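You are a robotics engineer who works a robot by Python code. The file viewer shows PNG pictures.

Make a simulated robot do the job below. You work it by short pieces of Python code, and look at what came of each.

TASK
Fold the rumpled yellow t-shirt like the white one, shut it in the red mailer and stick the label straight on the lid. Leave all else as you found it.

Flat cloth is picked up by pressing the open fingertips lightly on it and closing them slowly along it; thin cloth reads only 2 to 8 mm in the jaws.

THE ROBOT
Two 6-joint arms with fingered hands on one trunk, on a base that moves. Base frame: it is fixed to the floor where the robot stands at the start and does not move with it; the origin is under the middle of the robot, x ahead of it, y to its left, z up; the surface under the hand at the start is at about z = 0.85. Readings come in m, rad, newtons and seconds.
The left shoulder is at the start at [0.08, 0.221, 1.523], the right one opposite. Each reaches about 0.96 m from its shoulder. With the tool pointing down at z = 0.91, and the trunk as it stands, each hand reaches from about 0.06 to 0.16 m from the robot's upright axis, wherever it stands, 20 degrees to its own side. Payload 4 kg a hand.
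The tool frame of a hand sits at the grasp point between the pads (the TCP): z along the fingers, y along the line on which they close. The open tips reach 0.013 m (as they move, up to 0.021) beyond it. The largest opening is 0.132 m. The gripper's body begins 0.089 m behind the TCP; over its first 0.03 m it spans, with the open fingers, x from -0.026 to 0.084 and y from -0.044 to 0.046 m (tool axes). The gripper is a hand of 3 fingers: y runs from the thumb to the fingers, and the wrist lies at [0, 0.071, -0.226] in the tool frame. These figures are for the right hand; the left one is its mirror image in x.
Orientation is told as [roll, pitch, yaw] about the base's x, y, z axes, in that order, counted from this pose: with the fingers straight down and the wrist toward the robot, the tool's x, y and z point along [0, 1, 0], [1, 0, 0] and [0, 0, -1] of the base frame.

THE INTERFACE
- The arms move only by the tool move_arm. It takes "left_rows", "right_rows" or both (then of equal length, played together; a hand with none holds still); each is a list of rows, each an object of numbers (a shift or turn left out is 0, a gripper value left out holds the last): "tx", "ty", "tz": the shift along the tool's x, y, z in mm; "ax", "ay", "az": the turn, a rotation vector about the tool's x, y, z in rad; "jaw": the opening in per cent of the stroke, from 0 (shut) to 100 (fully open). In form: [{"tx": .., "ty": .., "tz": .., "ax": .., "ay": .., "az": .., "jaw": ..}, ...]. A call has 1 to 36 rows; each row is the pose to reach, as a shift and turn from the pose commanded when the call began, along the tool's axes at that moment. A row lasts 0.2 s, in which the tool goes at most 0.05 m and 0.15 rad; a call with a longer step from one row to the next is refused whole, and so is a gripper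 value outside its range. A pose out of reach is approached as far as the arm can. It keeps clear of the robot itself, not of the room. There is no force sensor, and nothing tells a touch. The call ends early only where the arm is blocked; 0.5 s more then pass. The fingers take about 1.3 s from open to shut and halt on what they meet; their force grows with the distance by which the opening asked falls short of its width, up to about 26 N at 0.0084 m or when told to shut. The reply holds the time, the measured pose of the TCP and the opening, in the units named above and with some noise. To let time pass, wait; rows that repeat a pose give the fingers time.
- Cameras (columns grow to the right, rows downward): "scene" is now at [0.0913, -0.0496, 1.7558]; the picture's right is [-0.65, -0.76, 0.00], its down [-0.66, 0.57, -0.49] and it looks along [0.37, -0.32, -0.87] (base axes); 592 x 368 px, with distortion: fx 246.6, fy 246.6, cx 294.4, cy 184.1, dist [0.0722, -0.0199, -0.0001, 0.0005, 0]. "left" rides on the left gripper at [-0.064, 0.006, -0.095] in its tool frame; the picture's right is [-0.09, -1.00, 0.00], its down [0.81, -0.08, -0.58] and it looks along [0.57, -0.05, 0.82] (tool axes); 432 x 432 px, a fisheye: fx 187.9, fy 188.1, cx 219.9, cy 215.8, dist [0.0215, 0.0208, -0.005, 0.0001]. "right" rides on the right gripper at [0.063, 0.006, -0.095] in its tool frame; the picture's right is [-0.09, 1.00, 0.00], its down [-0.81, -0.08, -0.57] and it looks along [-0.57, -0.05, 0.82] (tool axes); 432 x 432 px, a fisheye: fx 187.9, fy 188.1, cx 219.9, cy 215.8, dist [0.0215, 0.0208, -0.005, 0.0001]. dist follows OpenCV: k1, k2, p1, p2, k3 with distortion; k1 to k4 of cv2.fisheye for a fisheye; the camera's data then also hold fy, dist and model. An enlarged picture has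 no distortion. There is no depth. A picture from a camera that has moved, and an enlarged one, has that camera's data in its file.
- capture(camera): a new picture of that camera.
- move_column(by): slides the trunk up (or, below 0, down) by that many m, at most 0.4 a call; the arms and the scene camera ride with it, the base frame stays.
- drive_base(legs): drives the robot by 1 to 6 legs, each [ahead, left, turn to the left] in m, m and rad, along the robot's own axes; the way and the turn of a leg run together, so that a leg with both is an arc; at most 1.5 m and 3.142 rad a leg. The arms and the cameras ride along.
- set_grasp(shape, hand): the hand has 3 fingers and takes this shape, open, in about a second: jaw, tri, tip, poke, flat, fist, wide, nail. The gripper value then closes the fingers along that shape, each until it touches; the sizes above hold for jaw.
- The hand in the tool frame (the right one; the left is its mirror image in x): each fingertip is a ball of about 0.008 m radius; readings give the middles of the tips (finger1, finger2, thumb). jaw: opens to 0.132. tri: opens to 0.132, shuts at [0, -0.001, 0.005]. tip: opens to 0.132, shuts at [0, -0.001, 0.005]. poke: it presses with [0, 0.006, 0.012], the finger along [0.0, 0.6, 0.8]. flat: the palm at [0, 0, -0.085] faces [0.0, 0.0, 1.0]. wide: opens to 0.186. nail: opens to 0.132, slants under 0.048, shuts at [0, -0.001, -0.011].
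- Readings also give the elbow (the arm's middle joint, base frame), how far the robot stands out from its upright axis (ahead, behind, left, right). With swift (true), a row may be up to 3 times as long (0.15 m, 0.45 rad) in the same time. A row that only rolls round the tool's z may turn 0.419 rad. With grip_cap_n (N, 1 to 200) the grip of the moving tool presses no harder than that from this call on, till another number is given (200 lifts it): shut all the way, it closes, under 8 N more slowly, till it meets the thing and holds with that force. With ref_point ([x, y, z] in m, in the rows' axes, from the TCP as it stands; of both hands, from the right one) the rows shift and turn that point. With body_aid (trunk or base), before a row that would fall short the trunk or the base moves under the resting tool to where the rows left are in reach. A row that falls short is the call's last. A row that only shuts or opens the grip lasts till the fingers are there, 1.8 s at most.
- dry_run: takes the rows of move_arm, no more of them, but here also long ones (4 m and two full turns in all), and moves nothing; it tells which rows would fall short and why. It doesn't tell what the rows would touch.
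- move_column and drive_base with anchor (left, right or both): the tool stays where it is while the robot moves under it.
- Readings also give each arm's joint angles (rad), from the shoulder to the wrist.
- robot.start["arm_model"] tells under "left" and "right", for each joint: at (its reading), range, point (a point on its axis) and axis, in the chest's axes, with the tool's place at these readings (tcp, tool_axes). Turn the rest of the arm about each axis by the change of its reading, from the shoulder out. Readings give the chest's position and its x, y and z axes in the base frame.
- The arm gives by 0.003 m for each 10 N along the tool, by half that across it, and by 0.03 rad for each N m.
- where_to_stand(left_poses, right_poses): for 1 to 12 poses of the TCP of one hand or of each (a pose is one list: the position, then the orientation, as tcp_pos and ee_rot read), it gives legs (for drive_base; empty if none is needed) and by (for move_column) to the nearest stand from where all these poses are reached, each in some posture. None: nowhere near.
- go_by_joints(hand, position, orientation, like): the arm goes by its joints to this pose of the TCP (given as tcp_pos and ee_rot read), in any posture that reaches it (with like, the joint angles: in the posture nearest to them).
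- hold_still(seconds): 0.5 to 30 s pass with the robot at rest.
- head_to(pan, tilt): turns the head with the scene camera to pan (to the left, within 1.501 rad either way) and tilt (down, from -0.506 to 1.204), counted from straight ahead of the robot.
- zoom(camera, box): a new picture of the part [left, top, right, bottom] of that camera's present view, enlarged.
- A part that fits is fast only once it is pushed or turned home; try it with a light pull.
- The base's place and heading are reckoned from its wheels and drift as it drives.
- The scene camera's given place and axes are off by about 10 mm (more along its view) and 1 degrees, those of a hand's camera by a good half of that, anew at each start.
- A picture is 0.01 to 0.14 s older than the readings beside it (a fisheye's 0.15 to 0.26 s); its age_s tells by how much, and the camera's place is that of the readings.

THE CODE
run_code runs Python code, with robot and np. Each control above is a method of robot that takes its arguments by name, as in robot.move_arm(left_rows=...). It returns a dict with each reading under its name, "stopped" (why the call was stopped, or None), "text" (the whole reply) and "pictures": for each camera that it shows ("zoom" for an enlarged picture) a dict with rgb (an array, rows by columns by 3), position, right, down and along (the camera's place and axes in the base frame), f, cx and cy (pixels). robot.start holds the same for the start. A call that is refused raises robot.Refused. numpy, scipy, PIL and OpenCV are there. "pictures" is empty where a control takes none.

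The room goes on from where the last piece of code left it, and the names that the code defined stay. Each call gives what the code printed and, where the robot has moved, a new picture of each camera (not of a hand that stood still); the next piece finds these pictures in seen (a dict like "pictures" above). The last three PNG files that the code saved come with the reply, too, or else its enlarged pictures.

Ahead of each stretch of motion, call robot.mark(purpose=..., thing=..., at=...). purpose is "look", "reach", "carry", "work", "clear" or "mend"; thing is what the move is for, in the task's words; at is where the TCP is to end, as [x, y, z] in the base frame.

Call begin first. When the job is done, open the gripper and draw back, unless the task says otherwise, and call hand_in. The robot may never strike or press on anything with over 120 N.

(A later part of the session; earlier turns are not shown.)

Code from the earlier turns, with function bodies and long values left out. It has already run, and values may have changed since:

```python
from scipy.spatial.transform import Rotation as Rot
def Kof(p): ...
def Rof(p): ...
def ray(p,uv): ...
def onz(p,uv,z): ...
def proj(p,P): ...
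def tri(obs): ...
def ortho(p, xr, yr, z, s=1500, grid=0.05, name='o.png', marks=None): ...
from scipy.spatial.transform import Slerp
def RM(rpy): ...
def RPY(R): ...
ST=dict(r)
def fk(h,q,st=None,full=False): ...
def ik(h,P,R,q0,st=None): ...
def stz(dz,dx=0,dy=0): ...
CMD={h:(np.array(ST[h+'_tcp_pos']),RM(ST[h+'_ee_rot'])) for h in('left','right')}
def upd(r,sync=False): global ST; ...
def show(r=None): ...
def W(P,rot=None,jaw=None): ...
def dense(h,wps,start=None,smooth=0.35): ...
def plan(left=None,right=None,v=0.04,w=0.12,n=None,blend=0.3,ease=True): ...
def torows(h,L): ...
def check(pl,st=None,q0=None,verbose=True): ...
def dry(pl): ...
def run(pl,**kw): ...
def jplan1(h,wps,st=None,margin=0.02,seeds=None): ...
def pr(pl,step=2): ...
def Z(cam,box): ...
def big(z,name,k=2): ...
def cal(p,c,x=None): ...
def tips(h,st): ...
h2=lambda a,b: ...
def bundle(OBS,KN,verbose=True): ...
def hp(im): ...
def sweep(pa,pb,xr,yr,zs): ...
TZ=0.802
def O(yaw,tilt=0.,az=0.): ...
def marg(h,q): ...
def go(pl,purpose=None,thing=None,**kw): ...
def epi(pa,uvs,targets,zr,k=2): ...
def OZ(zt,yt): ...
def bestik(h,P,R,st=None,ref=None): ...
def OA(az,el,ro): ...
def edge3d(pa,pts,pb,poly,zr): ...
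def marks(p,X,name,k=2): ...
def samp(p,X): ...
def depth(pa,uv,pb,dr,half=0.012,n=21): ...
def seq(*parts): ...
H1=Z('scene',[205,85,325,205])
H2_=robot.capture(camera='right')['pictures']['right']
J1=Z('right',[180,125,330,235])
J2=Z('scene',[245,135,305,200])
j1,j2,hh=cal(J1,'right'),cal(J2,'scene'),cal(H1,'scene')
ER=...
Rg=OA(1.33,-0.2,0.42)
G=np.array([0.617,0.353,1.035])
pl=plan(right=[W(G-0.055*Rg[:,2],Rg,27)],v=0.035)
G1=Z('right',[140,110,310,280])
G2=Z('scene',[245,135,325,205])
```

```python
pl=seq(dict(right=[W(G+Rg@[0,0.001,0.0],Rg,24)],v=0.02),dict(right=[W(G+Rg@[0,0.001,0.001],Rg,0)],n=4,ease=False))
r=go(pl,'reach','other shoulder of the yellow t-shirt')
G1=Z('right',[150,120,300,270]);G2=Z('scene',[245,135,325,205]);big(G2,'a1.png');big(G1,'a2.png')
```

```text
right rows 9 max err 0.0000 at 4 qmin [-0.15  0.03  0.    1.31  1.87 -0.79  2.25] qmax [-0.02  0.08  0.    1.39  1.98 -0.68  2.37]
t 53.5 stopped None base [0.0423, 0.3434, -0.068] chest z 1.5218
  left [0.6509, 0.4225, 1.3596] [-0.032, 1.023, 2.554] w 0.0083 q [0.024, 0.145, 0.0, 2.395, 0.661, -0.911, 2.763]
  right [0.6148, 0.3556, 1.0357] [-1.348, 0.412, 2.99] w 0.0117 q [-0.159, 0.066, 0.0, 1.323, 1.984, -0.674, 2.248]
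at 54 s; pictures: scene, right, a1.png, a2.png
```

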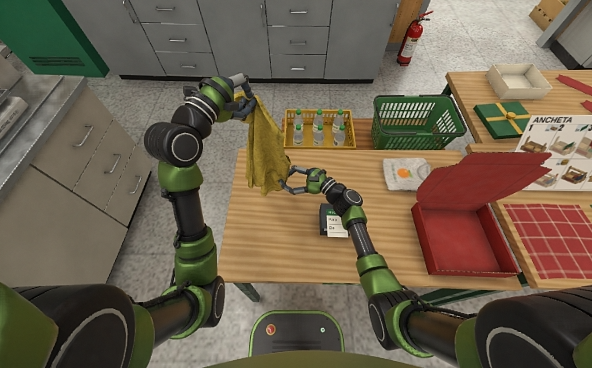

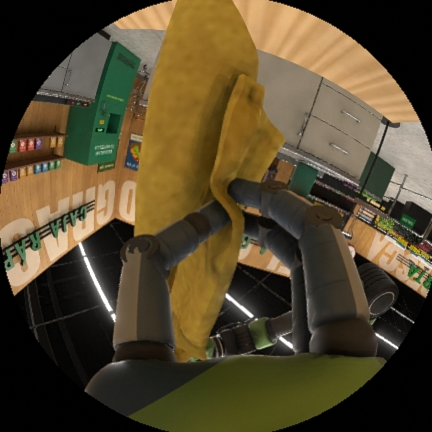

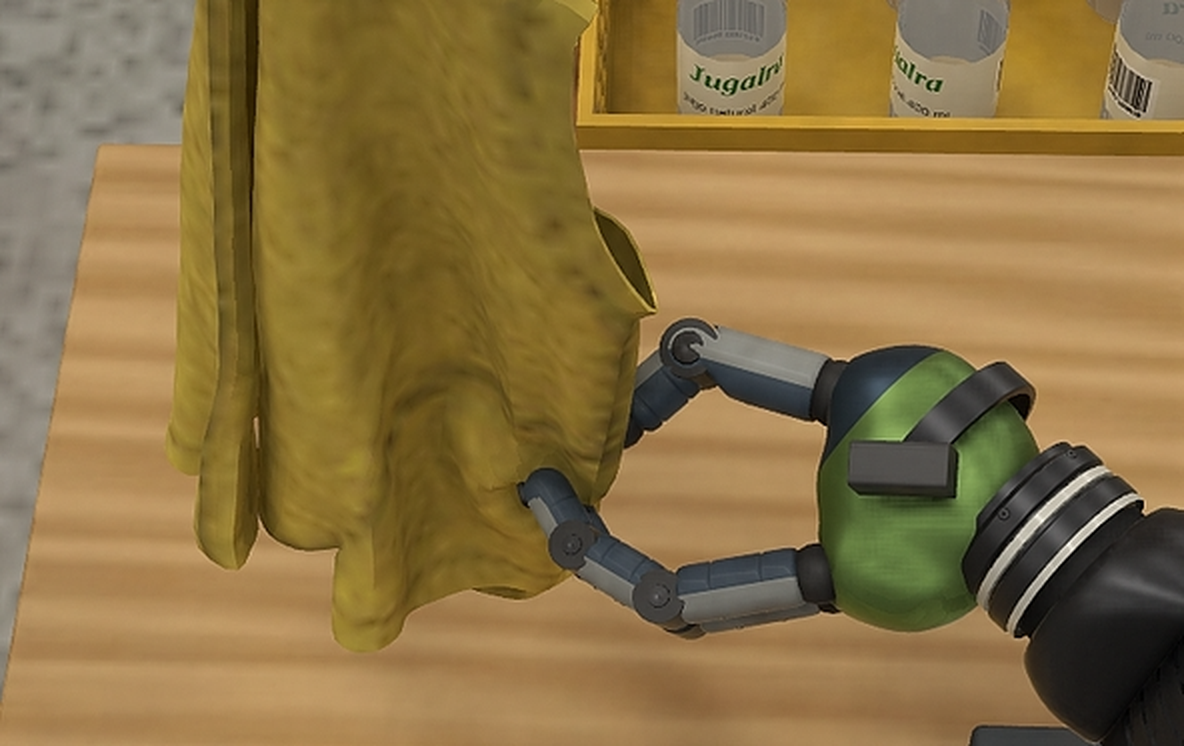

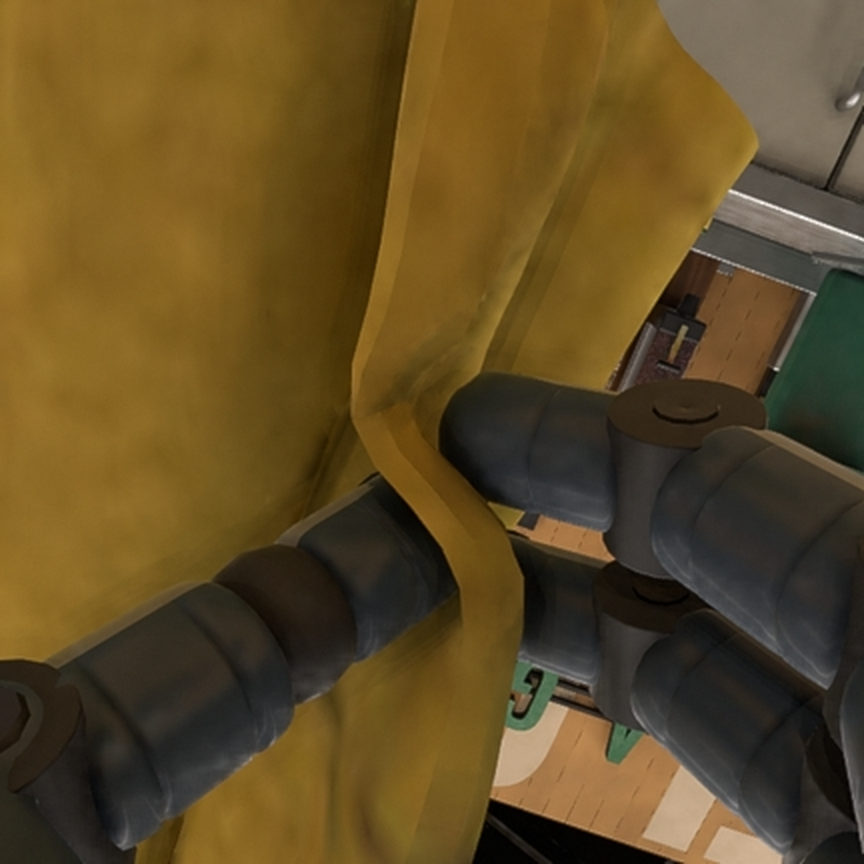

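```python
TH=-0.08;TO=np.array([0.345,0.629]);RT=Rot.from_euler('z',TH).as_matrix()
def tw(u,v,z): return np.r_[TO,0]+RT@np.array([u,v,z])
def wt(P): return (np.array(P)-np.r_[TO,0])@RT
def OH(h,az,el,ro):
    """mirror-symmetric orientation in the table frame; az>0 points inward"""
    return RT@(OA(-az,el,ro) if h=='left' else OA(az,el,np.pi-ro))
def OD(h,yaw,tilt=0,az=0):
    s=1 if h=='left' else -1
    return RT@O(s*yaw,tilt,s*az)
VC=-0.215
qL=np.array(ST['left_joint angles']);qR=np.array([0,0.1,0,2.3,0.7,-1,2.7])
print('base in table frame',wt(np.r_[ST['robot x, y, heading'][:2],0]))
for u,z in((0.05,1.2),(0.1,1.2),(0.15,1.2)):
  for az,el,ro in((0.55,-0.55,1.55),(0.9,-0.55,1.7),(1.2,-0.5,1.9),(1.2,-0.7,1.9),(0.9,-0.9,1.8)):
    o=''
    for h,s,q0 in(('left',1,qL),('right',-1,qR)):
        q,e=ik(h,tw(u,VC+s*0.17,z),OH(h,az,el,ro),q0);o+=' %s %.3f'%(q.round(2),e)
    print(u,z,az,el,ro,o)
for dz in(0,-0.1,-0.15,-0.2):
  for u,z in((0.3,0.95),(0.45,0.82)):
   for yaw,tilt in((2.4,0),(2.4,0.3),(2.1,0.5)):
    o=''
    for h,s in(('left',1),('right',-1)):
        q,e=ik(h,tw(u,VC+s*0.17,z),OD(h,yaw,tilt),[0,0.4,0,1.2,0.7,-1,2.0],stz(dz));o+=' %s %.3f'%(q.round(2),e)
    print(dz,u,z,yaw,tilt,o)
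```

```text
base in table frame [-0.2789 -0.3089  0.    ]
0.05 1.2 0.55 -0.55 1.55  [ 1.22 -0.55  0.    2.45  1.78 -1.73  1.92] 0.000 [-0.36 -0.96  0.    2.57  2.18 -0.23  0.97] 0.005
0.05 1.2 0.9 -0.55 1.7  [ 1.12 -0.34  0.    2.33  1.86 -1.84  2.16] 0.000 [ 0.31 -0.79  0.    2.55  1.64 -1.11  1.82] 0.000
0.05 1.2 1.2 -0.5 1.9  [ 1.02 -0.21  0.    2.19  1.92 -1.9   2.37] 0.000 [ 0.43 -0.6   0.    2.45  1.69 -1.37  2.11] 0.000
0.05 1.2 1.2 -0.7 1.9  [ 0.98 -0.19  0.    2.31  1.77 -1.93  2.41] 0.000 [ 0.34 -0.57  0.    2.57  1.44 -1.35  2.27] 0.001
0.05 1.2 0.9 -0.9 1.8  [ 0.99 -0.3   0.    2.54  1.51 -1.84  2.36] 0.000 [ 0.21 -0.64  0.    2.57  1.27 -1.11  2.22] 0.044
0.1 1.2 0.55 -0.55 1.55  [ 0.98 -0.48  0.    2.41  1.7  -1.5   1.91] 0.000 [-0.19 -0.78  0.    2.54  1.48 -0.36  1.71] 0.000
0.1 1.2 0.9 -0.55 1.7  [ 0.94 -0.27  0.    2.27  1.78 -1.69  2.14] 0.000 [ 0.22 -0.62  0.    2.48  1.55 -1.01  1.94] 0.000
0.1 1.2 1.2 -0.5 1.9  [ 0.89 -0.13  0.    2.12  1.86 -1.78  2.34] 0.000 [ 0.33 -0.45  0.    2.37  1.64 -1.27  2.18] 0.000
0.1 1.2 1.2 -0.7 1.9  [ 0.85 -0.1   0.    2.23  1.69 -1.82  2.39] 0.000 [ 0.26 -0.4   0.    2.48  1.38 -1.29  2.36] 0.000
0.1 1.2 0.9 -0.9 1.8  [ 0.82 -0.21  0.    2.46  1.41 -1.71  2.39] 0.000 [ 0.08 -0.45  0.    2.57  1.01 -1.1   2.49] 0.022
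0.15 1.2 0.55 -0.55 1.55  [ 0.79 -0.38  0.    2.35  1.63 -1.32  1.93] 0.000 [-0.13 -0.61  0.    2.48  1.27 -0.44  1.95] 0.000
0.15 1.2 0.9 -0.55 1.7  [ 0.8  -0.18  0.    2.19  1.72 -1.56  2.13] 0.000 [ 0.16 -0.46  0.    2.4   1.49 -0.96  2.04] 0.000
0.15 1.2 1.2 -0.5 1.9  [ 0.78 -0.04  0.    2.03  1.81 -1.68  2.31] 0.000 [ 0.26 -0.31  0.    2.27  1.61 -1.21  2.22] 0.000
0.15 1.2 1.2 -0.7 1.9  [ 0.74 -0.01  0.    2.14  1.63 -1.73  2.38] 0.000 [ 0.21 -0.26  0.    2.37  1.34 -1.26  2.41] 0.000
0.15 1.2 0.9 -0.9 1.8  [ 0.69 -0.11  0.    2.37  1.33 -1.61  2.42] 0.000 [ 0.01 -0.31  0.    2.54  0.83 -1.12  2.65] 0.000
0 0.3 0.95 2.4 0  [ 0.19  0.21  0.    1.51  0.57 -1.3   2.17] 0.000 [-0.2   0.2   0.    1.52  0.37 -1.12  2.55] 0.000
0 0.3 0.95 2.4 0.3  [ 0.22  0.04  0.    1.65  0.72 -1.06  1.94] 0.000 [-0.23  0.03  0.    1.65  0.37 -0.81  2.44] 0.000
0 0.3 0.95 2.1 0.5  [ 0.27 -0.01  0.    1.65  0.91 -1.11  1.46] 0.000 [-0.21 -0.04  0.    1.67  0.61 -0.76  1.9 ] 0.000
0 0.45 0.82 2.4 0  [ 0.13  0.78  0.    0.21  0.94 -0.6   1.56] 0.040 [-0.16  0.78  0.    0.21  0.91 -0.42  1.83] 0.040
0 0.45 0.82 2.4 0.3  [ 0.15  0.72  0.    0.21  1.39 -0.55  1.05] 0.017 [-0.17  0.71  0.    0.21  1.56 -0.3   1.1 ] 0.016
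0 0.45 0.82 2.1 0.5  [ 0.18  0.68  0.    0.21  1.48 -0.7   0.61] 0.015 [-0.16  0.68  0.    0.21  1.73 -0.45  0.59] 0.012
-0.1 0.3 0.95 2.4 0  [ 0.19  0.26  0.    1.74  0.54 -1.54  2.32] 0.000 [-0.2   0.25  0.    1.75  0.34 -1.38  2.65] 0.000
-0.1 0.3 0.95 2.4 0.3  [ 0.22  0.08  0.    1.9   0.64 -1.28  2.14] 0.000 [-0.23  0.07  0.    1.9   0.3  -1.08  2.55] 0.000
-0.1 0.3 0.95 2.1 0.5  [ 0.27  0.01  0.    1.91  0.83 -1.3   1.7 ] 0.000 [-0.21 -0.01  0.    1.94  0.49 -1.01  2.1 ] 0.000
-0.1 0.45 0.82 2.4 0  [ 0.14  0.78  0.    0.5   0.68 -0.91  1.93] 0.000 [-0.15  0.76  0.    0.53  0.54 -0.76  2.26] 0.000
-0.1 0.45 0.82 2.4 0.3  [ 0.16  0.49  0.    0.93  0.83 -0.82  1.76] 0.000 [-0.17  0.48  0.    0.94  0.58 -0.6   2.16] 0.000
-0.1 0.45 0.82 2.1 0.5  [ 0.19  0.43  0.    0.96  1.01 -0.91  1.28] 0.000 [-0.15  0.41  0.    1.    0.85 -0.63  1.59] 0.000
-0.15 0.3 0.95 2.4 0  [ 0.19  0.3   0.    1.83  0.55 -1.66  2.39] 0.000 [-0.2   0.3   0.    1.83  0.33 -1.51  2.7 ] 0.000
-0.15 0.3 0.95 2.4 0.3  [ 0.22  0.12  0.    1.99  0.62 -1.4   2.22] 0.000 [-0.23  0.12  0.    2.    0.28 -1.22  2.6 ] 0.000
-0.15 0.3 0.95 2.1 0.5  [ 0.27  0.06  0.    2.02  0.8  -1.4   1.81] 0.000 [-0.21  0.03  0.    2.04  0.45 -1.14  2.18] 0.000
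-0.15 0.45 0.82 2.4 0  [ 0.14  0.69  0.    0.81  0.59 -1.1   2.09] 0.000 [-0.15  0.68  0.    0.83  0.45 -0.95  2.4 ] 0.000
-0.15 0.45 0.82 2.4 0.3  [ 0.16  0.46  0.    1.13  0.73 -0.94  1.92] 0.000 [-0.17  0.45  0.    1.14  0.47 -0.75  2.29] 0.000
-0.15 0.45 0.82 2.1 0.5  [ 0.19  0.4   0.    1.16  0.92 -1.01  1.45] 0.000 [-0.15  0.38  0.    1.2   0.71 -0.75  1.77] 0.000
-0.2 0.3 0.95 2.4 0  [ 0.19  0.37  0.    1.89  0.55 -1.77  2.46] 0.000 [-0.2   0.37  0.    1.9   0.33 -1.64  2.74] 0.000
-0.2 0.3 0.95 2.4 0.3  [ 0.22  0.19  0.    2.07  0.61 -1.51  2.31] 0.000 [-0.23  0.18  0.    2.08  0.27 -1.36  2.64] 0.000
-0.2 0.3 0.95 2.1 0.5  [ 0.26  0.12  0.    2.1   0.79 -1.5   1.91] 0.000 [-0.21  0.1   0.    2.13  0.43 -1.28  2.24] 0.000
-0.2 0.45 0.82 2.4 0  [ 0.14  0.67  0.    0.99  0.56 -1.23  2.18] 0.000 [-0.15  0.66  0.    1.01  0.41 -1.1   2.48] 0.000
-0.2 0.45 0.82 2.4 0.3  [ 0.16  0.46  0.    1.28  0.67 -1.05  2.03] 0.000 [-0.17  0.45  0.    1.29  0.41 -0.88  2.38] 0.000
-0.2 0.45 0.82 2.1 0.5  [ 0.19  0.39  0.    1.32  0.85 -1.1   1.58] 0.000 [-0.15  0.37  0.    1.35  0.62 -0.87  1.9 ] 0.000
at 54 s; pictures: none, as the robot has not moved
```

```python
PL,PR=CMD['left'][0],CMD['right'][0];m0=(PL+PR)/2;d0=PL-PR;L0_=np.linalg.norm(d0);d0/=L0_
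m1=tw(0.09,VC,1.26);d1=RT@[0,1,0];ang=np.arccos(d0@d1)
sl={h:Slerp([0,1],Rot.from_matrix([CMD[h][1],OH(h,0.9,-0.55,1.7)])) for h in CMD}
wl,wr=[],[]
for s in np.linspace(0,1,7)[1:]:
    d=(np.sin((1-s)*ang)*d0+np.sin(s*ang)*d1)/np.sin(ang);m=m0+(m1-m0)*s+[0,0,0.03*np.sin(np.pi*s)];hl=(L0_-0.015*np.sin(np.pi*s)+0.004*s)/2
    wl.append(W(m+d*hl,sl['left'](s).as_matrix()));wr.append(W(m-d*hl,sl['right'](s).as_matrix()))
pl=plan(left=wl,right=wr,v=0.028)
r=go(pl,'work','spread the yellow t-shirt by its shoulders')
K1=Z('scene',[150,130,410,300]);big(K1,'a1.png')
```

```text
left rows 15 max err 0.0000 at 14 qmin [ 0.03 -0.21  0.    2.4   0.67 -1.67  2.34] qmax [ 0.97  0.15  0.    2.54  1.82 -0.93  2.77]
right rows 15 max err 0.0198 at 14 qmin [-0.14 -0.57  0.    1.35  1.44 -1.08  2.07] qmax [ 0.27  0.06  0.    2.57  1.96 -0.68  2.42]
right hand would fall short: row 13, 14, 15 (row 13: joint 3 at its end (1 is at the shoulder); short by 0.009 m and 0.035 rad; the last pose is in reach with the trunk moved by 0.05 m; with body_aid the robot looks for a place from which the rows are in reach)
left fingertips at the last pose, as now bent (base frame): [[0.441, 0.586, 1.25], [0.422, 0.571, 1.253], [0.434, 0.577, 1.263]]
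right fingertips at the last pose, as now bent (base frame): [[0.41, 0.232, 1.25], [0.394, 0.25, 1.254], [0.405, 0.242, 1.265]]
at 54 s; pictures: scene, a1.png
```

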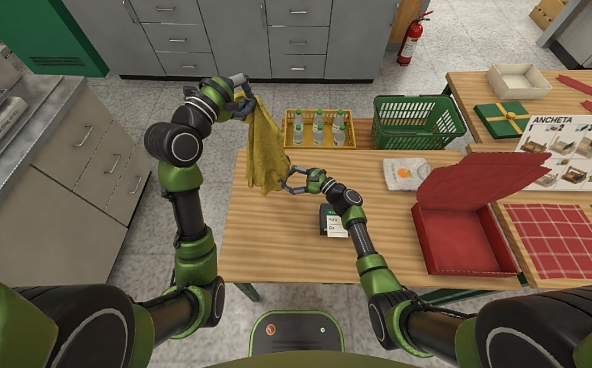

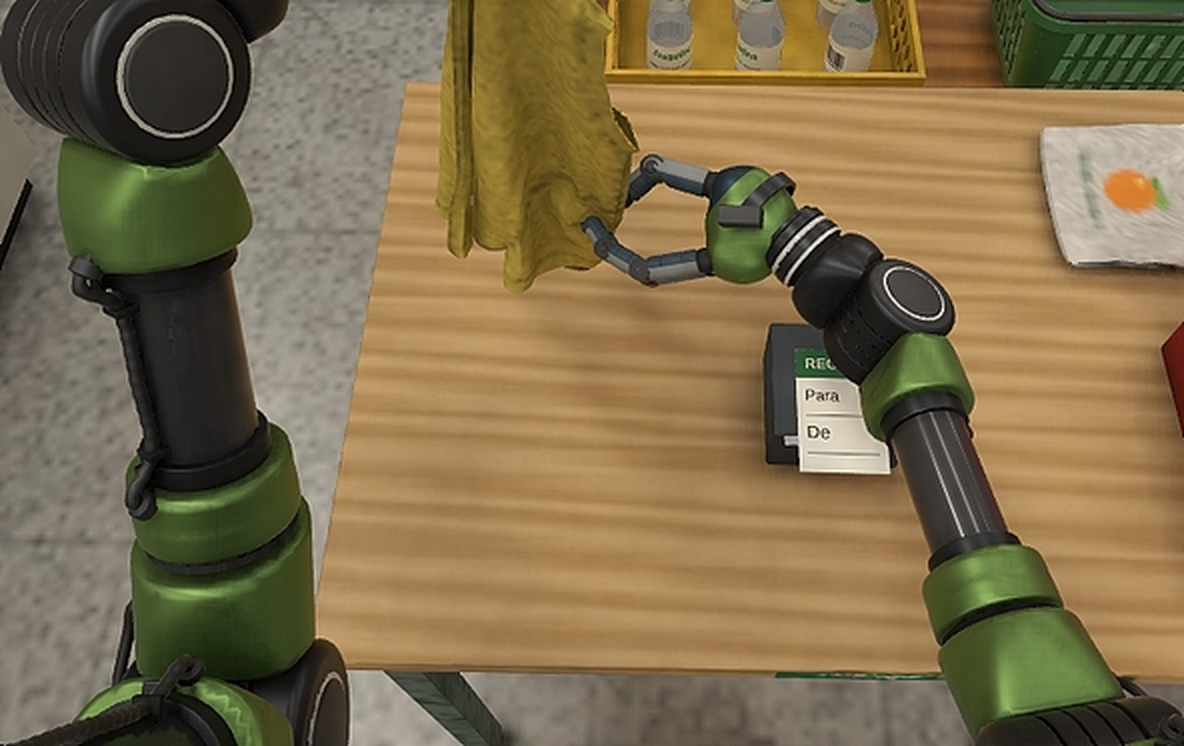

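```python
m1=tw(0.09,VC,1.235)
sl={h:Slerp([0,1],Rot.from_matrix([CMD[h][1],OH(h,1.05,-0.45,1.75)])) for h in CMD}
wl,wr=[],[]
for s in np.linspace(0,1,7)[1:]:
    d=(np.sin((1-s)*ang)*d0+np.sin(s*ang)*d1)/np.sin(ang);m=m0+(m1-m0)*s+[0,0,0.04*np.sin(np.pi*s)];hl=(L0_-0.015*np.sin(np.pi*s)+0.004*s)/2
    wl.append(W(m+d*hl,sl['left'](s).as_matrix()));wr.append(W(m-d*hl,sl['right'](s).as_matrix()))
pl=plan(left=wl,right=wr,v=0.028)
r=go(pl,'work','spread the yellow t-shirt by its shoulders')
K1=Z('scene',[150,130,410,300]);big(K1,'a1.png')
```

```text
left rows 15 max err 0.0000 at 9 qmin [ 0.03 -0.19  0.    2.24  0.68 -1.74  2.29] qmax [ 0.95  0.15  0.    2.49  1.93 -0.93  2.76]
right rows 15 max err 0.0000 at 0 qmin [-0.14 -0.55  0.    1.34  1.64 -1.19  2.04] qmax [ 0.32  0.06  0.    2.49  1.96 -0.69  2.36]
right hand would fall short: row 13, 14, 15 (row 13: the arm would meet the robot's body; short by 0.012 m and 0.052 rad; the last pose is in reach with the trunk moved by -0.5 m; with body_aid the robot looks for a place from which the rows are in reach)
left fingertips at the last pose, as now bent (base frame): [[0.441, 0.583, 1.225], [0.421, 0.572, 1.229], [0.433, 0.577, 1.238]]
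right fingertips at the last pose, as now bent (base frame): [[0.411, 0.234, 1.225], [0.393, 0.249, 1.23], [0.405, 0.242, 1.24]]
at 54 s; pictures: scene, a1.png
```

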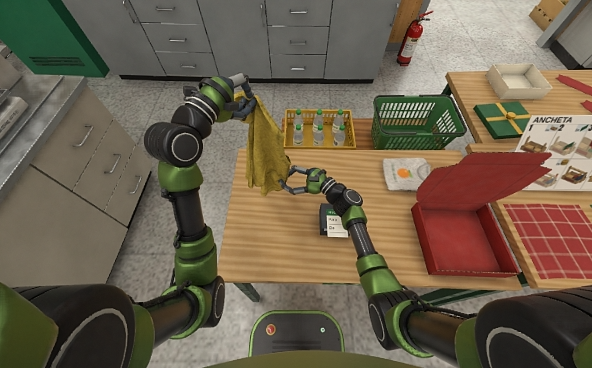

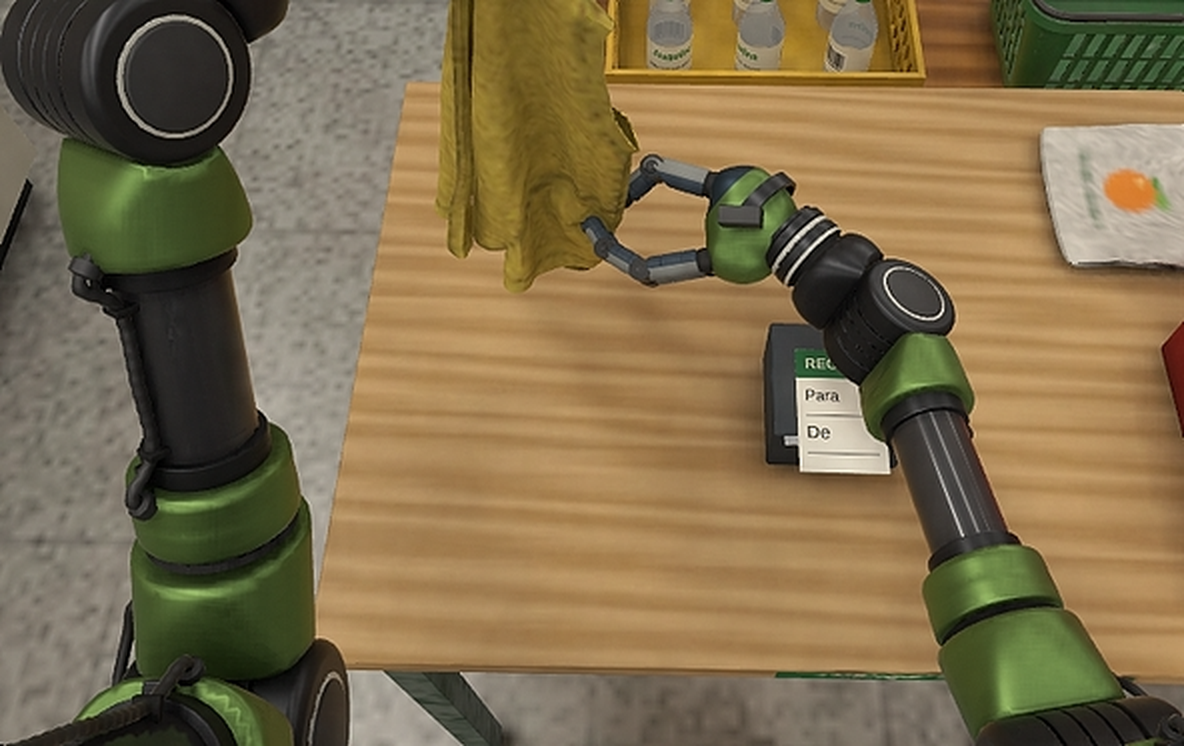

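```python
def spread(u,z,oL,oR):
    m1=tw(u,VC,z);tg={'left':OH('left',*oL),'right':OH('right',*oR)}
    sl={h:Slerp([0,1],Rot.from_matrix([CMD[h][1],tg[h]])) for h in CMD};wl,wr=[],[]
    for s in np.linspace(0,1,7)[1:]:
        d=(np.sin((1-s)*ang)*d0+np.sin(s*ang)*d1)/np.sin(ang);m=m0+(m1-m0)*s+[0,0,0.04*np.sin(np.pi*s)];hl=(L0_-0.015*np.sin(np.pi*s)+0.004*s)/2
        wl.append(W(m+d*hl,sl['left'](s).as_matrix()));wr.append(W(m-d*hl,sl['right'](s).as_matrix()))
    return plan(left=wl,right=wr,v=0.028)
def dr(pl): return robot.dry_run(**{h+'_rows':torows(h,L[:36]) for h,L in pl.items()})['text'].split('fingertips')[0][:260]
for u in(0.07,0.1):
    for oR in((1.3,-0.45,1.85),(1.45,-0.5,1.95),(1.3,-0.3,1.85)):
        print(u,oR,dr(spread(u,1.235,(1.0,-0.5,1.75),oR)))
```

```text
0.07 (1.3, -0.45, 1.85) right hand would fall short: row 14, 15, 16 (row 14: the arm would meet the robot's body; short by 0.018 m and 0.07 rad; the last pose is in reach with the trunk moved by -0.05 m; with body_aid the robot looks for a place from which the rows are in reach)
left
0.07 (1.45, -0.5, 1.95) every row is in reach
left 
0.07 (1.3, -0.3, 1.85) right hand would fall short: row 13, 14, 15, 16 (row 13: the arm would meet the robot's body; short by 0.011 m and 0.035 rad; the last pose is in reach with the trunk moved by -0.5 m; with body_aid the robot looks for a place from which the rows are in reach)

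0.1 (1.3, -0.45, 1.85) every row is in reach
left 
0.1 (1.45, -0.5, 1.95) every row is in reach
left 
0.1 (1.3, -0.3, 1.85) every row is in reach
left
at 54 s; pictures: scene
```

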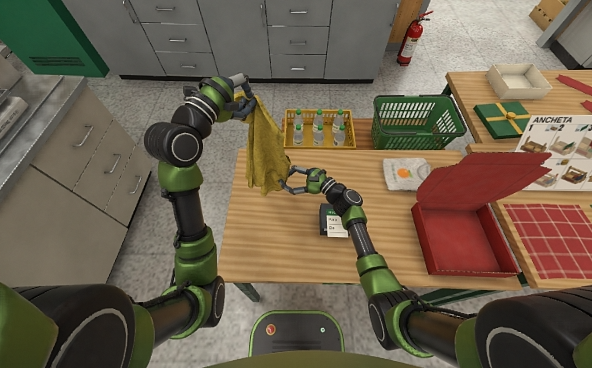

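```python
pl=spread(0.10,1.235,(1.0,-0.5,1.75),(1.3,-0.5,1.9))
r=go(pl,'work','spread the yellow t-shirt by its shoulders')
K1=Z('scene',[150,130,410,300]);big(K1,'a1.png')
```

```text
left rows 15 max err 0.0000 at 14 qmin [ 0.03 -0.19  0.    2.28  0.67 -1.69  2.29] qmax [ 0.93  0.15  0.    2.5   1.86 -0.93  2.76]
right rows 15 max err 0.0000 at 12 qmin [-0.14 -0.35  0.    1.34  1.62 -1.35  2.27] qmax [ 0.33  0.06  0.    2.41  1.96 -0.69  2.44]
t 58.7 stopped None base [0.0423, 0.3434, -0.068] chest z 1.5239
  left [0.4416, 0.5783, 1.2346] [0.325, 1.045, 2.429] w 0.0083 q [0.942, -0.183, 0.0, 2.265, 1.871, -1.702, 2.29]
  right [0.4138, 0.2406, 1.2349] [-0.525, 0.978, -2.538] w 0.0069 q [0.318, -0.365, 0.0, 2.421, 1.635, -1.339, 2.321]
at 59 s; pictures: scene, right, left, a1.png
```

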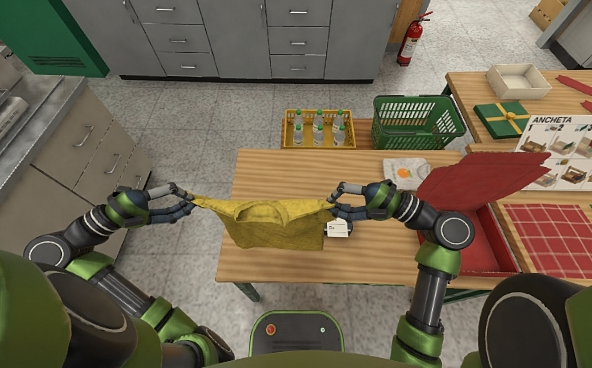

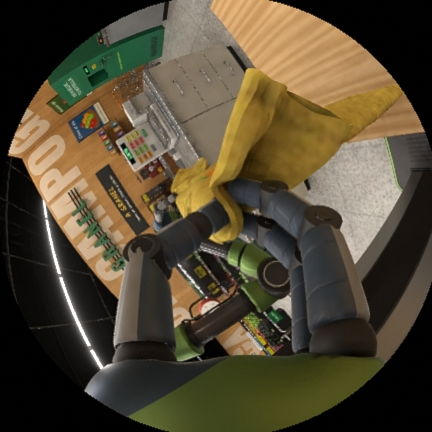

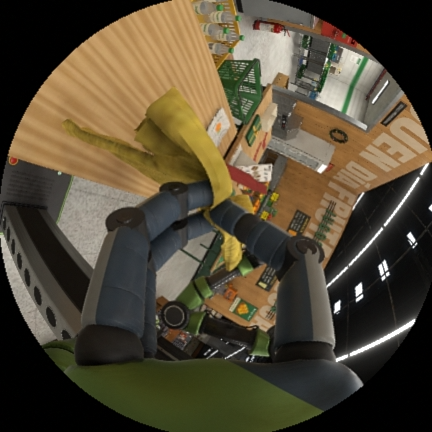

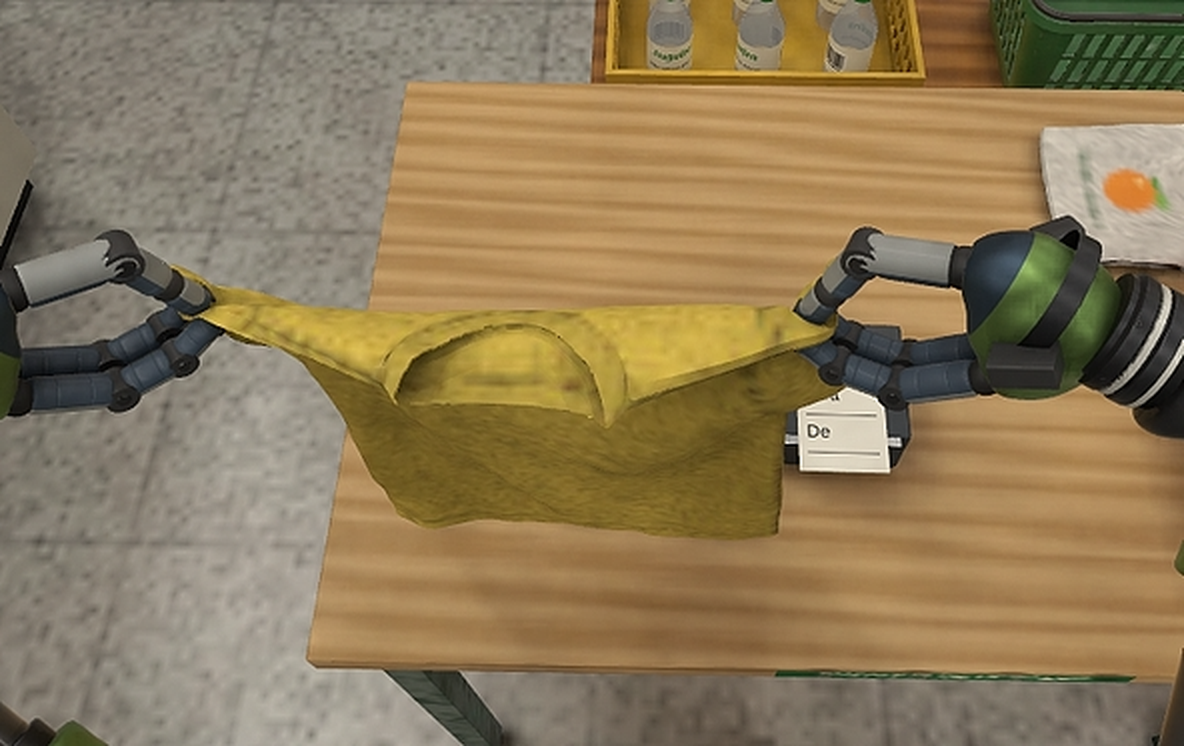

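```python
k1=cal(K1,'scene');SL=cal(seen['left'],'left');SR=cal(seen['right'],'right')
for n,o in(('hemL',[(k1,h2(418,527)),(SL,(64,123))]),('hemR',[(k1,h2(778,535)),(SR,(401,88))])):
    X,e=tri(o);print(n,wt(X),e)
for z in(0.86,0.88,0.9): print(z,[wt(x) for x in onz(k1,[h2(405,518),h2(600,525),h2(778,535)],z)])
```

```text
hemL [ 0.1031 -0.0944  0.85  ] [0.004417439711550262, 0.004417439711550301]
hemR [ 0.0973 -0.3934  0.8563] [0.005193275118482607, 0.005193275118482543]
0.86 [array([ 0.1034, -0.0832,  0.86  ]), array([ 0.0992, -0.248 ,  0.86  ]), array([ 0.0925, -0.3968,  0.86  ])]
0.88 [array([ 0.0971, -0.0881,  0.88  ]), array([ 0.093 , -0.2493,  0.88  ]), array([ 0.0864, -0.3948,  0.88  ])]
0.9 [array([ 0.0908, -0.093 ,  0.9   ]), array([ 0.0868, -0.2506,  0.9   ]), array([ 0.0804, -0.3928,  0.9   ])]
at 59 s; pictures: none, as the robot has not moved
```

```python
def both(u,z,vc,hl,RLm,RRm,jaw=None): return W(tw(u,vc+hl,z),RLm,jaw),W(tw(u,vc-hl,z),RRm,jaw)
VH=-0.187
mid={h:OD(h,2.35,0.35,-0.3) for h in CMD}
sl={h:Slerp([0,1],Rot.from_matrix([CMD[h][1],mid[h]])) for h in CMD}
ws=[both(u,z,vc,0.168,sl['left'](s).as_matrix(),sl['right'](s).as_matrix()) for u,z,vc,s in((0.095,1.195,VH,0.0),(0.14,1.155,VH,0.15),(0.23,1.085,VH,0.55),(0.33,1.0,VH,1.0))]
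pl=plan(left=[w[0] for w in ws],right=[w[1] for w in ws],v=0.025)
for h in pl: print(ik(h,pl[h][-1][0],pl[h][-1][1],[0,0.2,0,1.9,0.6,-1.3,2.2],stz(-0.17)))
r=go(pl,'carry','lay the yellow t-shirt face down on the table')
K1=Z('scene',[190,150,370,290]);big(K1,'a1.png')
```

```text
(array([ 0.3173,  0.2983,  0.    ,  1.944 ,  0.7911, -1.5343,  2.2363]), 3.540010137982373e-14)
(array([-0.2341,  0.2652,  0.    ,  1.9913,  0.3713, -1.3006,  2.6165]), 3.912213286618764e-13)
left rows 17 max err 0.0000 at 2 qmin [ 0.32 -0.19  0.    1.62  0.86 -1.76  1.88] qmax [ 0.97  0.15  0.    2.25  1.86 -1.21  2.27]
right rows 17 max err 0.0000 at 14 qmin [-0.23 -0.4   0.    1.66  0.48 -1.33  2.15] qmax [ 0.31  0.12  0.    2.39  1.64 -0.86  2.4 ]
t 63.7 stopped None base [0.0423, 0.3434, -0.068] chest z 1.5228
  left [0.674, 0.586, 0.9989] [-0.169, 0.311, 2.239] w 0.0082 q [0.328, 0.148, 0.0, 1.628, 0.873, -1.223, 1.876]
  right [0.6464, 0.251, 1.0007] [0.172, 0.306, -2.404] w 0.0069 q [-0.241, 0.101, 0.0, 1.693, 0.466, -0.869, 2.409]
at 64 s; pictures: scene, right, left, a1.png
```

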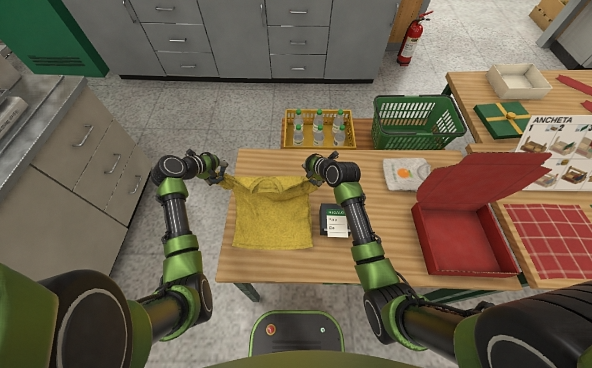

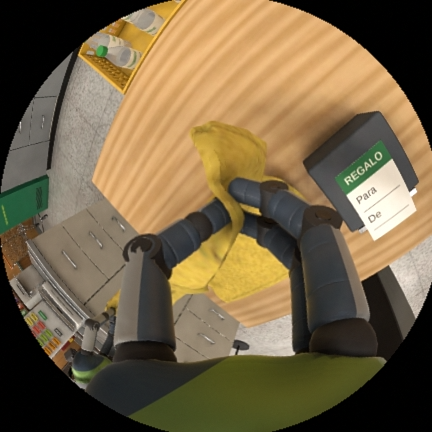

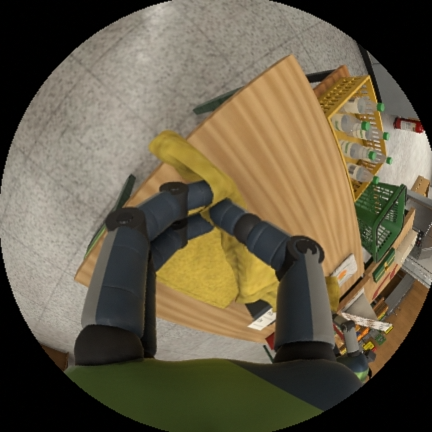

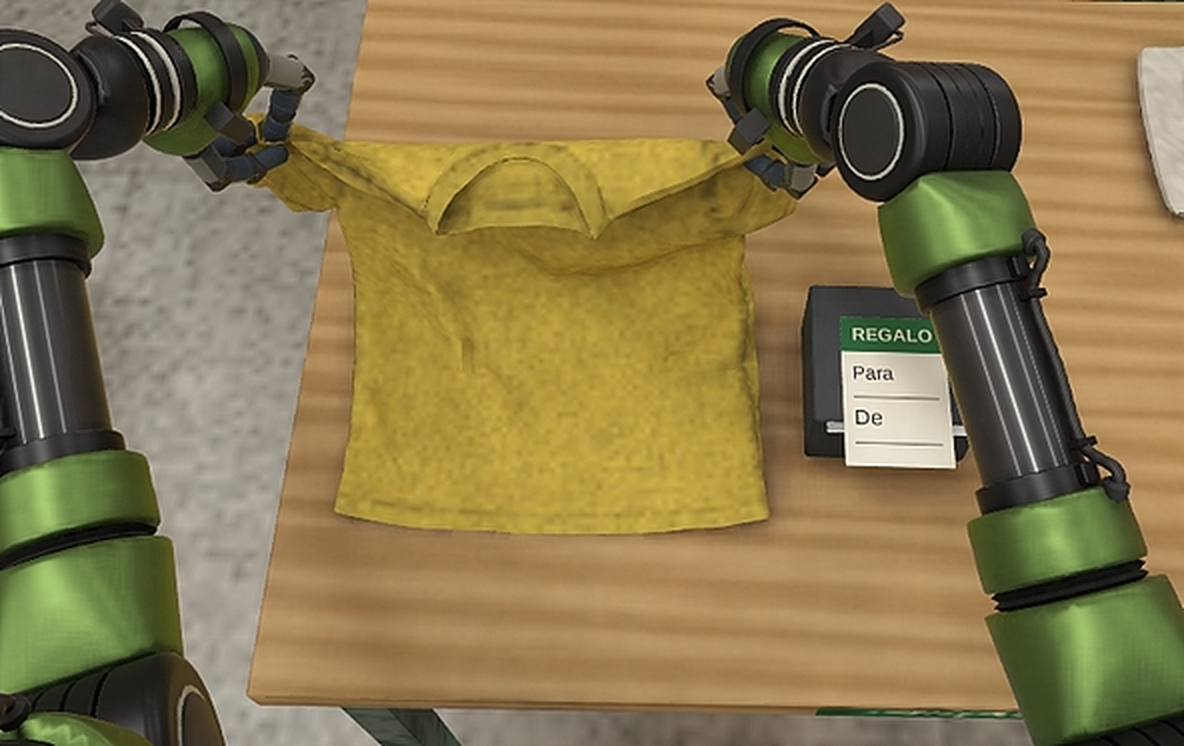

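```python
def orthoT(p,ur,vr,z,s=1600,grid=0.05,name='o.png',marks=None):
    q=dict(p);q['position']=wt(p['position'])
    for k in('right','down','along'): q[k]=np.array(p[k])@RT
    return ortho(q,ur,vr,z,s,grid,name,marks)
k1=cal(K1,'scene');print([wt(x) for x in onz(k1,[h2(335,513),h2(550,534),h2(768,519),h2(247,695),h2(806,455)],TZ+0.003)])
robot.mark(purpose='carry',thing='lay the yellow t-shirt face down on the table',at=[float(x) for x in CMD['left'][0]])
r=robot.move_column(by=-0.17,anchor='both');upd(r,True);show()
```

```text
[array([ 0.1277, -0.0453,  0.805 ]), array([ 0.1138, -0.2055,  0.805 ]), array([ 0.1268, -0.3653,  0.805 ]), array([-0.0008, -0.0032,  0.805 ]), array([ 0.1763, -0.3952,  0.805 ])]
t 67.2 stopped None base [0.0423, 0.3434, -0.068] chest z 1.3528
  left [0.6744, 0.586, 0.9988] [-0.169, 0.311, 2.241] w 0.0082 q [0.328, 0.295, 0.0, 1.955, 0.805, -1.541, 2.232]
  right [0.6448, 0.2493, 1.0015] [0.172, 0.306, -2.404] w 0.0069 q [-0.241, 0.257, 0.0, 2.018, 0.363, -1.311, 2.625]
at 67 s; pictures: scene
```

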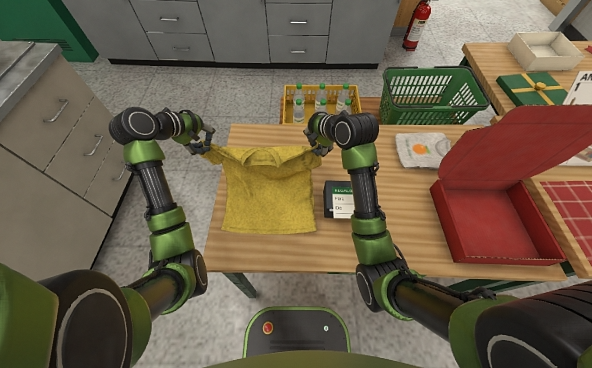

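```python
end={h:OD(h,2.45,0.08,-0.3) for h in CMD}
sl={h:Slerp([0,1],Rot.from_matrix([CMD[h][1],end[h]])) for h in CMD}
ws=[both(u,z,VH,hl,sl['left'](s).as_matrix(),sl['right'](s).as_matrix()) for u,z,hl,s in((0.41,0.925,0.168,0.4),(0.475,0.858,0.168,0.8),(0.500,0.826,0.168,1.0))]
pl=plan(left=[w[0] for w in ws],right=[w[1] for w in ws],v=0.022)
r=go(pl,'carry','lay the yellow t-shirt face down on the table')
K1=Z('scene',[185,110,365,245]);orthoT(cal(K1,'scene'),(0.05,0.65),(-0.55,0.1),TZ+0.006,name='a1.png');
```

```text
left rows 14 max err 0.0000 at 1 qmin [ 0.18  0.31  0.    0.53  0.66 -1.53  1.97] qmax [ 0.32  0.87  0.    1.93  0.79 -0.96  2.23]
right rows 14 max err 0.0000 at 1 qmin [-0.23  0.27  0.    0.57  0.37 -1.3   2.4 ] qmax [-0.18  0.85  0.    1.99  0.47 -0.76  2.62]
t 71.5 stopped None base [0.0423, 0.3434, -0.068] chest z 1.3538
  left [0.8429, 0.5701, 0.8256] [-0.033, 0.069, 2.373] w 0.0083 q [0.178, 0.833, 0.0, 0.614, 0.668, -0.986, 2.009]
  right [0.8175, 0.2356, 0.8248] [0.034, 0.073, -2.527] w 0.0067 q [-0.188, 0.824, 0.0, 0.625, 0.456, -0.78, 2.416]
at 72 s; pictures: scene, right, left, a1.png
```

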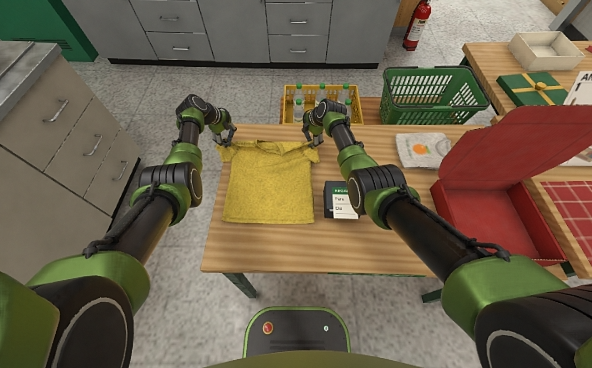

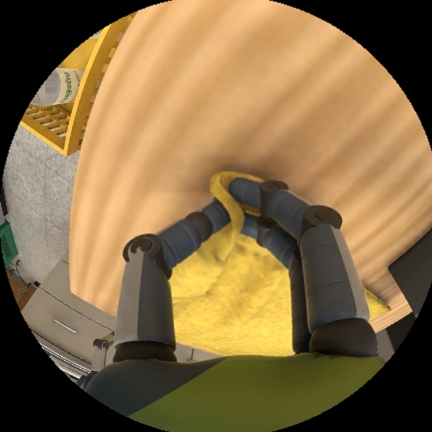

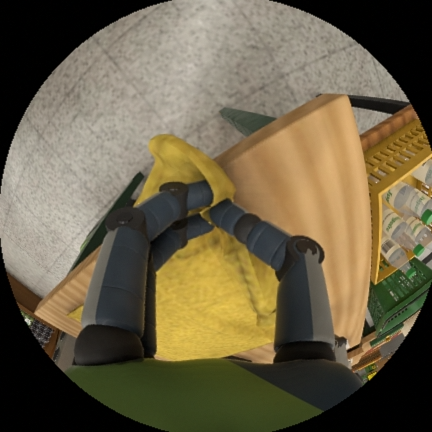

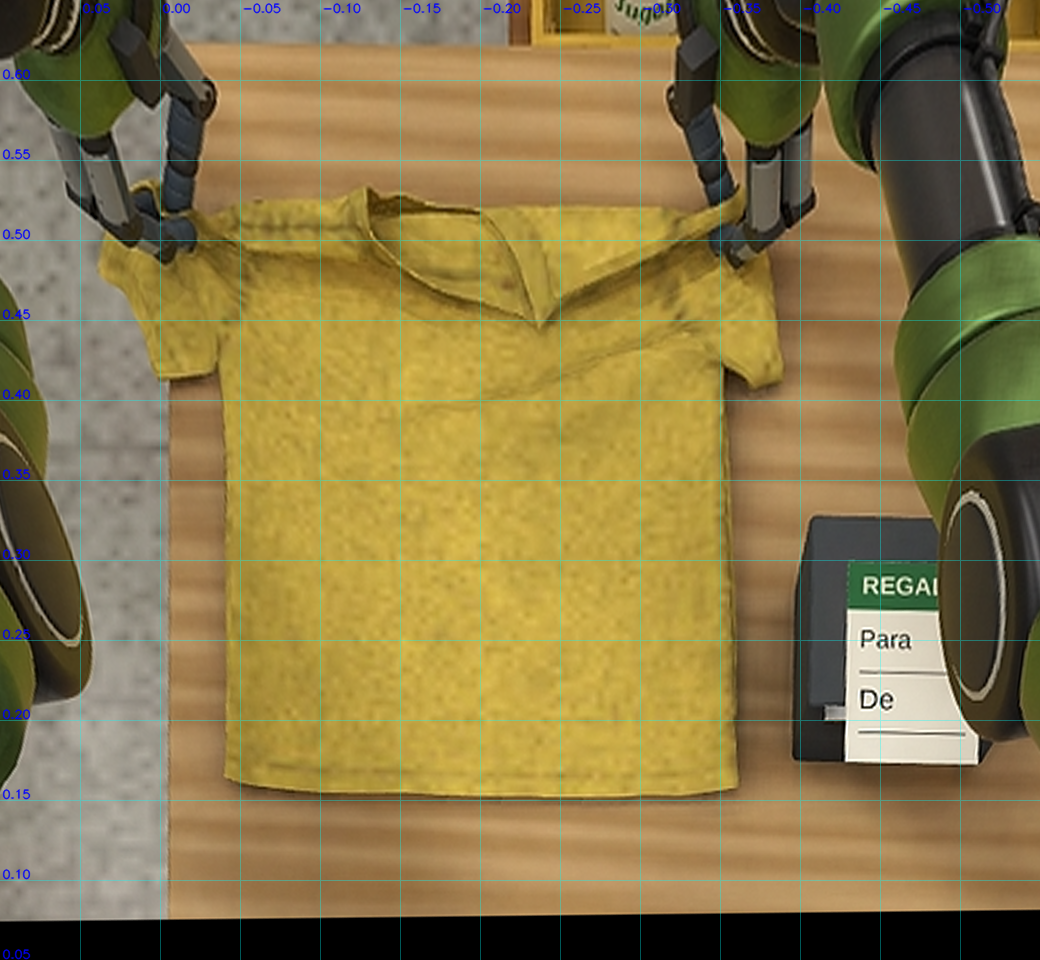

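```python
for tl_ in(0.0,-0.1,-0.2):
  for h,s in(('left',1),('right',-1)):
    q,e=ik(h,tw(0.495,VH+s*0.162,0.824),OD(h,2.95,tl_,0),ST[h+'_joint angles']);print(tl_,h,q.round(2),round(e,4))
w=both(0.495,0.824,VH,0.162,OD('left',3.0,-0.1),OD('right',2.92,-0.1))
pl=plan(left=[w[0]],right=[w[1]],v=0.02)
r=go(pl,'work','flatten the neck of the yellow t-shirt')
K1=Z('scene',[185,110,365,245]);orthoT(cal(K1,'scene'),(0.05,0.65),(-0.55,0.1),TZ+0.006,name='a1.png');
```

```text
0.0 left [ 0.11  0.8   0.    0.69  0.27 -0.83  2.72] 0.0
0.0 right [-0.22  1.11  0.    0.03  0.16 -0.46  3.  ] 0.0198
-0.1 left [ 0.11  0.97  0.    0.37  0.26 -0.78  2.71] 0.0
-0.1 right [-0.21  1.12  0.    0.03  0.17 -0.52  3.  ] 0.0209
-0.2 left [ 0.1   1.05  0.    0.21  0.25 -0.76  2.72] 0.0122
-0.2 right [-0.21  1.11  0.    0.09  0.18 -0.62  3.  ] 0.0291
left rows 7 max err 0.0000 at 1 qmin [ 0.1   0.86  0.    0.4   0.21 -0.95  2.02] qmax [ 0.17  0.95  0.    0.56  0.67 -0.78  2.79]
right rows 7 max err 0.0166 at 6 qmin [-0.23  0.85  0.    0.04  0.11 -0.76  2.44] qmax [-0.19  1.12  0.    0.57  0.45 -0.53  3.  ]
right hand would fall short: row 6, 7 (row 6: joint 6 at its end (1 is at the shoulder); short by 0.002 m and 0.07 rad; no clear posture reaches the last pose from here; it does with the base 0.071 m ahead and -0.071 to the left and the trunk moved by -0.15; with body_aid the robot looks for a place from which the rows are in reach)
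left fingertips at the last pose, as now bent (base frame): [[0.832, 0.578, 0.822], [0.827, 0.555, 0.822], [0.841, 0.564, 0.825]]
right fingertips at the last pose, as now bent (base frame): [[0.804, 0.229, 0.82], [0.802, 0.253, 0.822], [0.815, 0.242, 0.823]]
at 72 s; pictures: scene, a1.png
```

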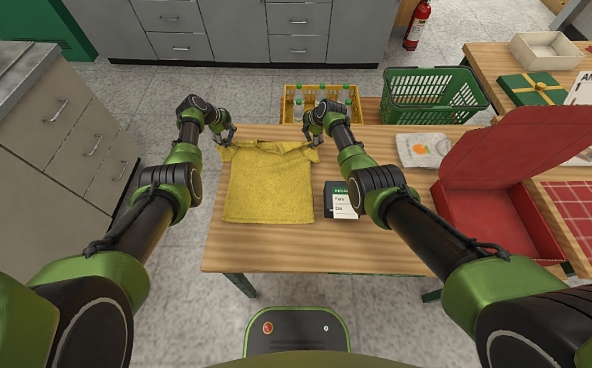

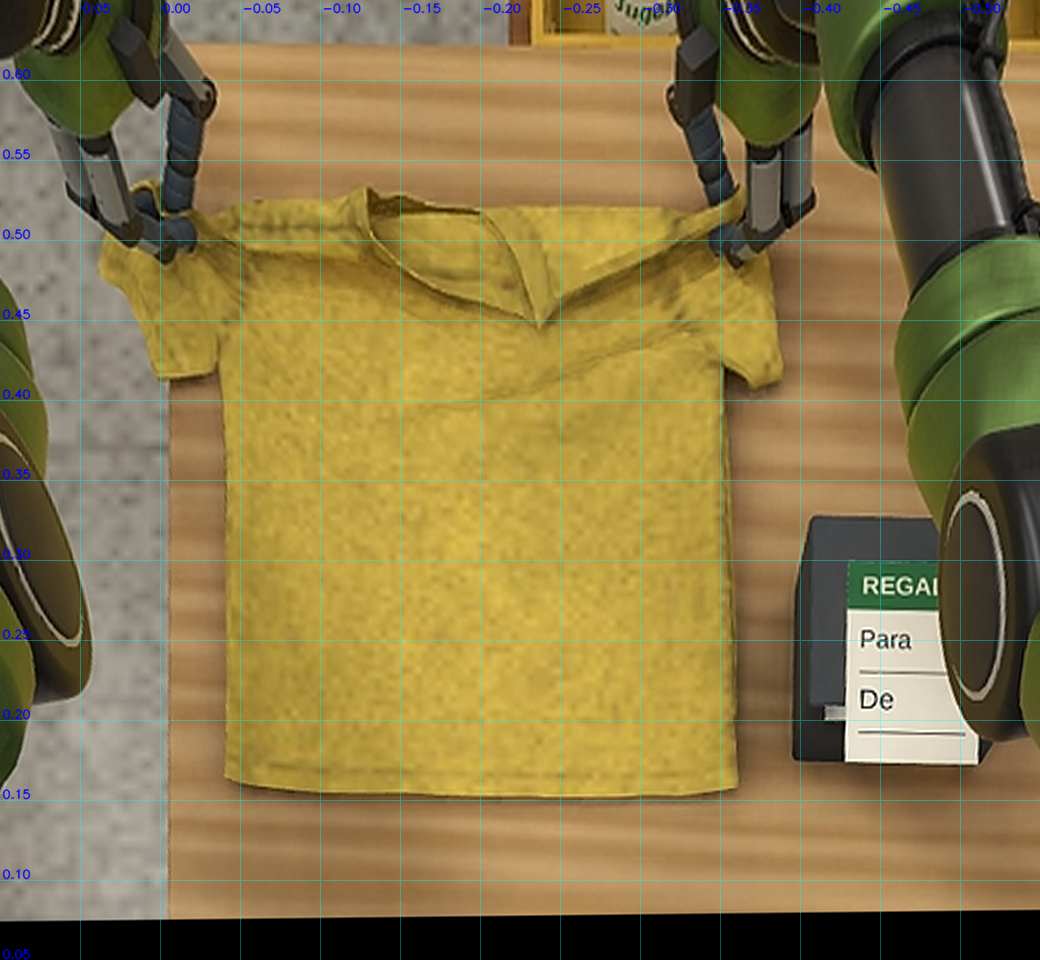

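```python
w=both(0.495,0.824,VH,0.160,OD('left',2.95,-0.08),OD('right',2.78,-0.08))
pl=plan(left=[w[0]],right=[w[1]],v=0.02)
r=go(pl,'work','flatten the neck of the yellow t-shirt')
K1=Z('scene',[185,110,365,245]);orthoT(cal(K1,'scene'),(0.05,0.65),(-0.55,0.1),TZ+0.006,name='a1.png');
```

```text
left rows 7 max err 0.0000 at 1 qmin [ 0.1   0.86  0.    0.47  0.26 -0.95  2.01] qmax [ 0.17  0.91  0.    0.57  0.67 -0.81  2.72]
right rows 7 max err 0.0051 at 6 qmin [-0.23  0.85  0.    0.21  0.16 -0.76  2.43] qmax [-0.19  1.04  0.    0.57  0.46 -0.62  2.93]
right hand would fall short: row 6, 7 (row 6: the arm is stretched; short by 0.002 m and 0.052 rad; the last pose is in reach with the trunk moved by -0.05 m; with body_aid the robot looks for a place from which the rows are in reach)
left fingertips at the last pose, as now bent (base frame): [[0.833, 0.577, 0.822], [0.826, 0.553, 0.822], [0.84, 0.562, 0.825]]
right fingertips at the last pose, as now bent (base frame): [[0.806, 0.23, 0.82], [0.801, 0.253, 0.822], [0.815, 0.245, 0.824]]
at 72 s; pictures: scene, a1.png
```

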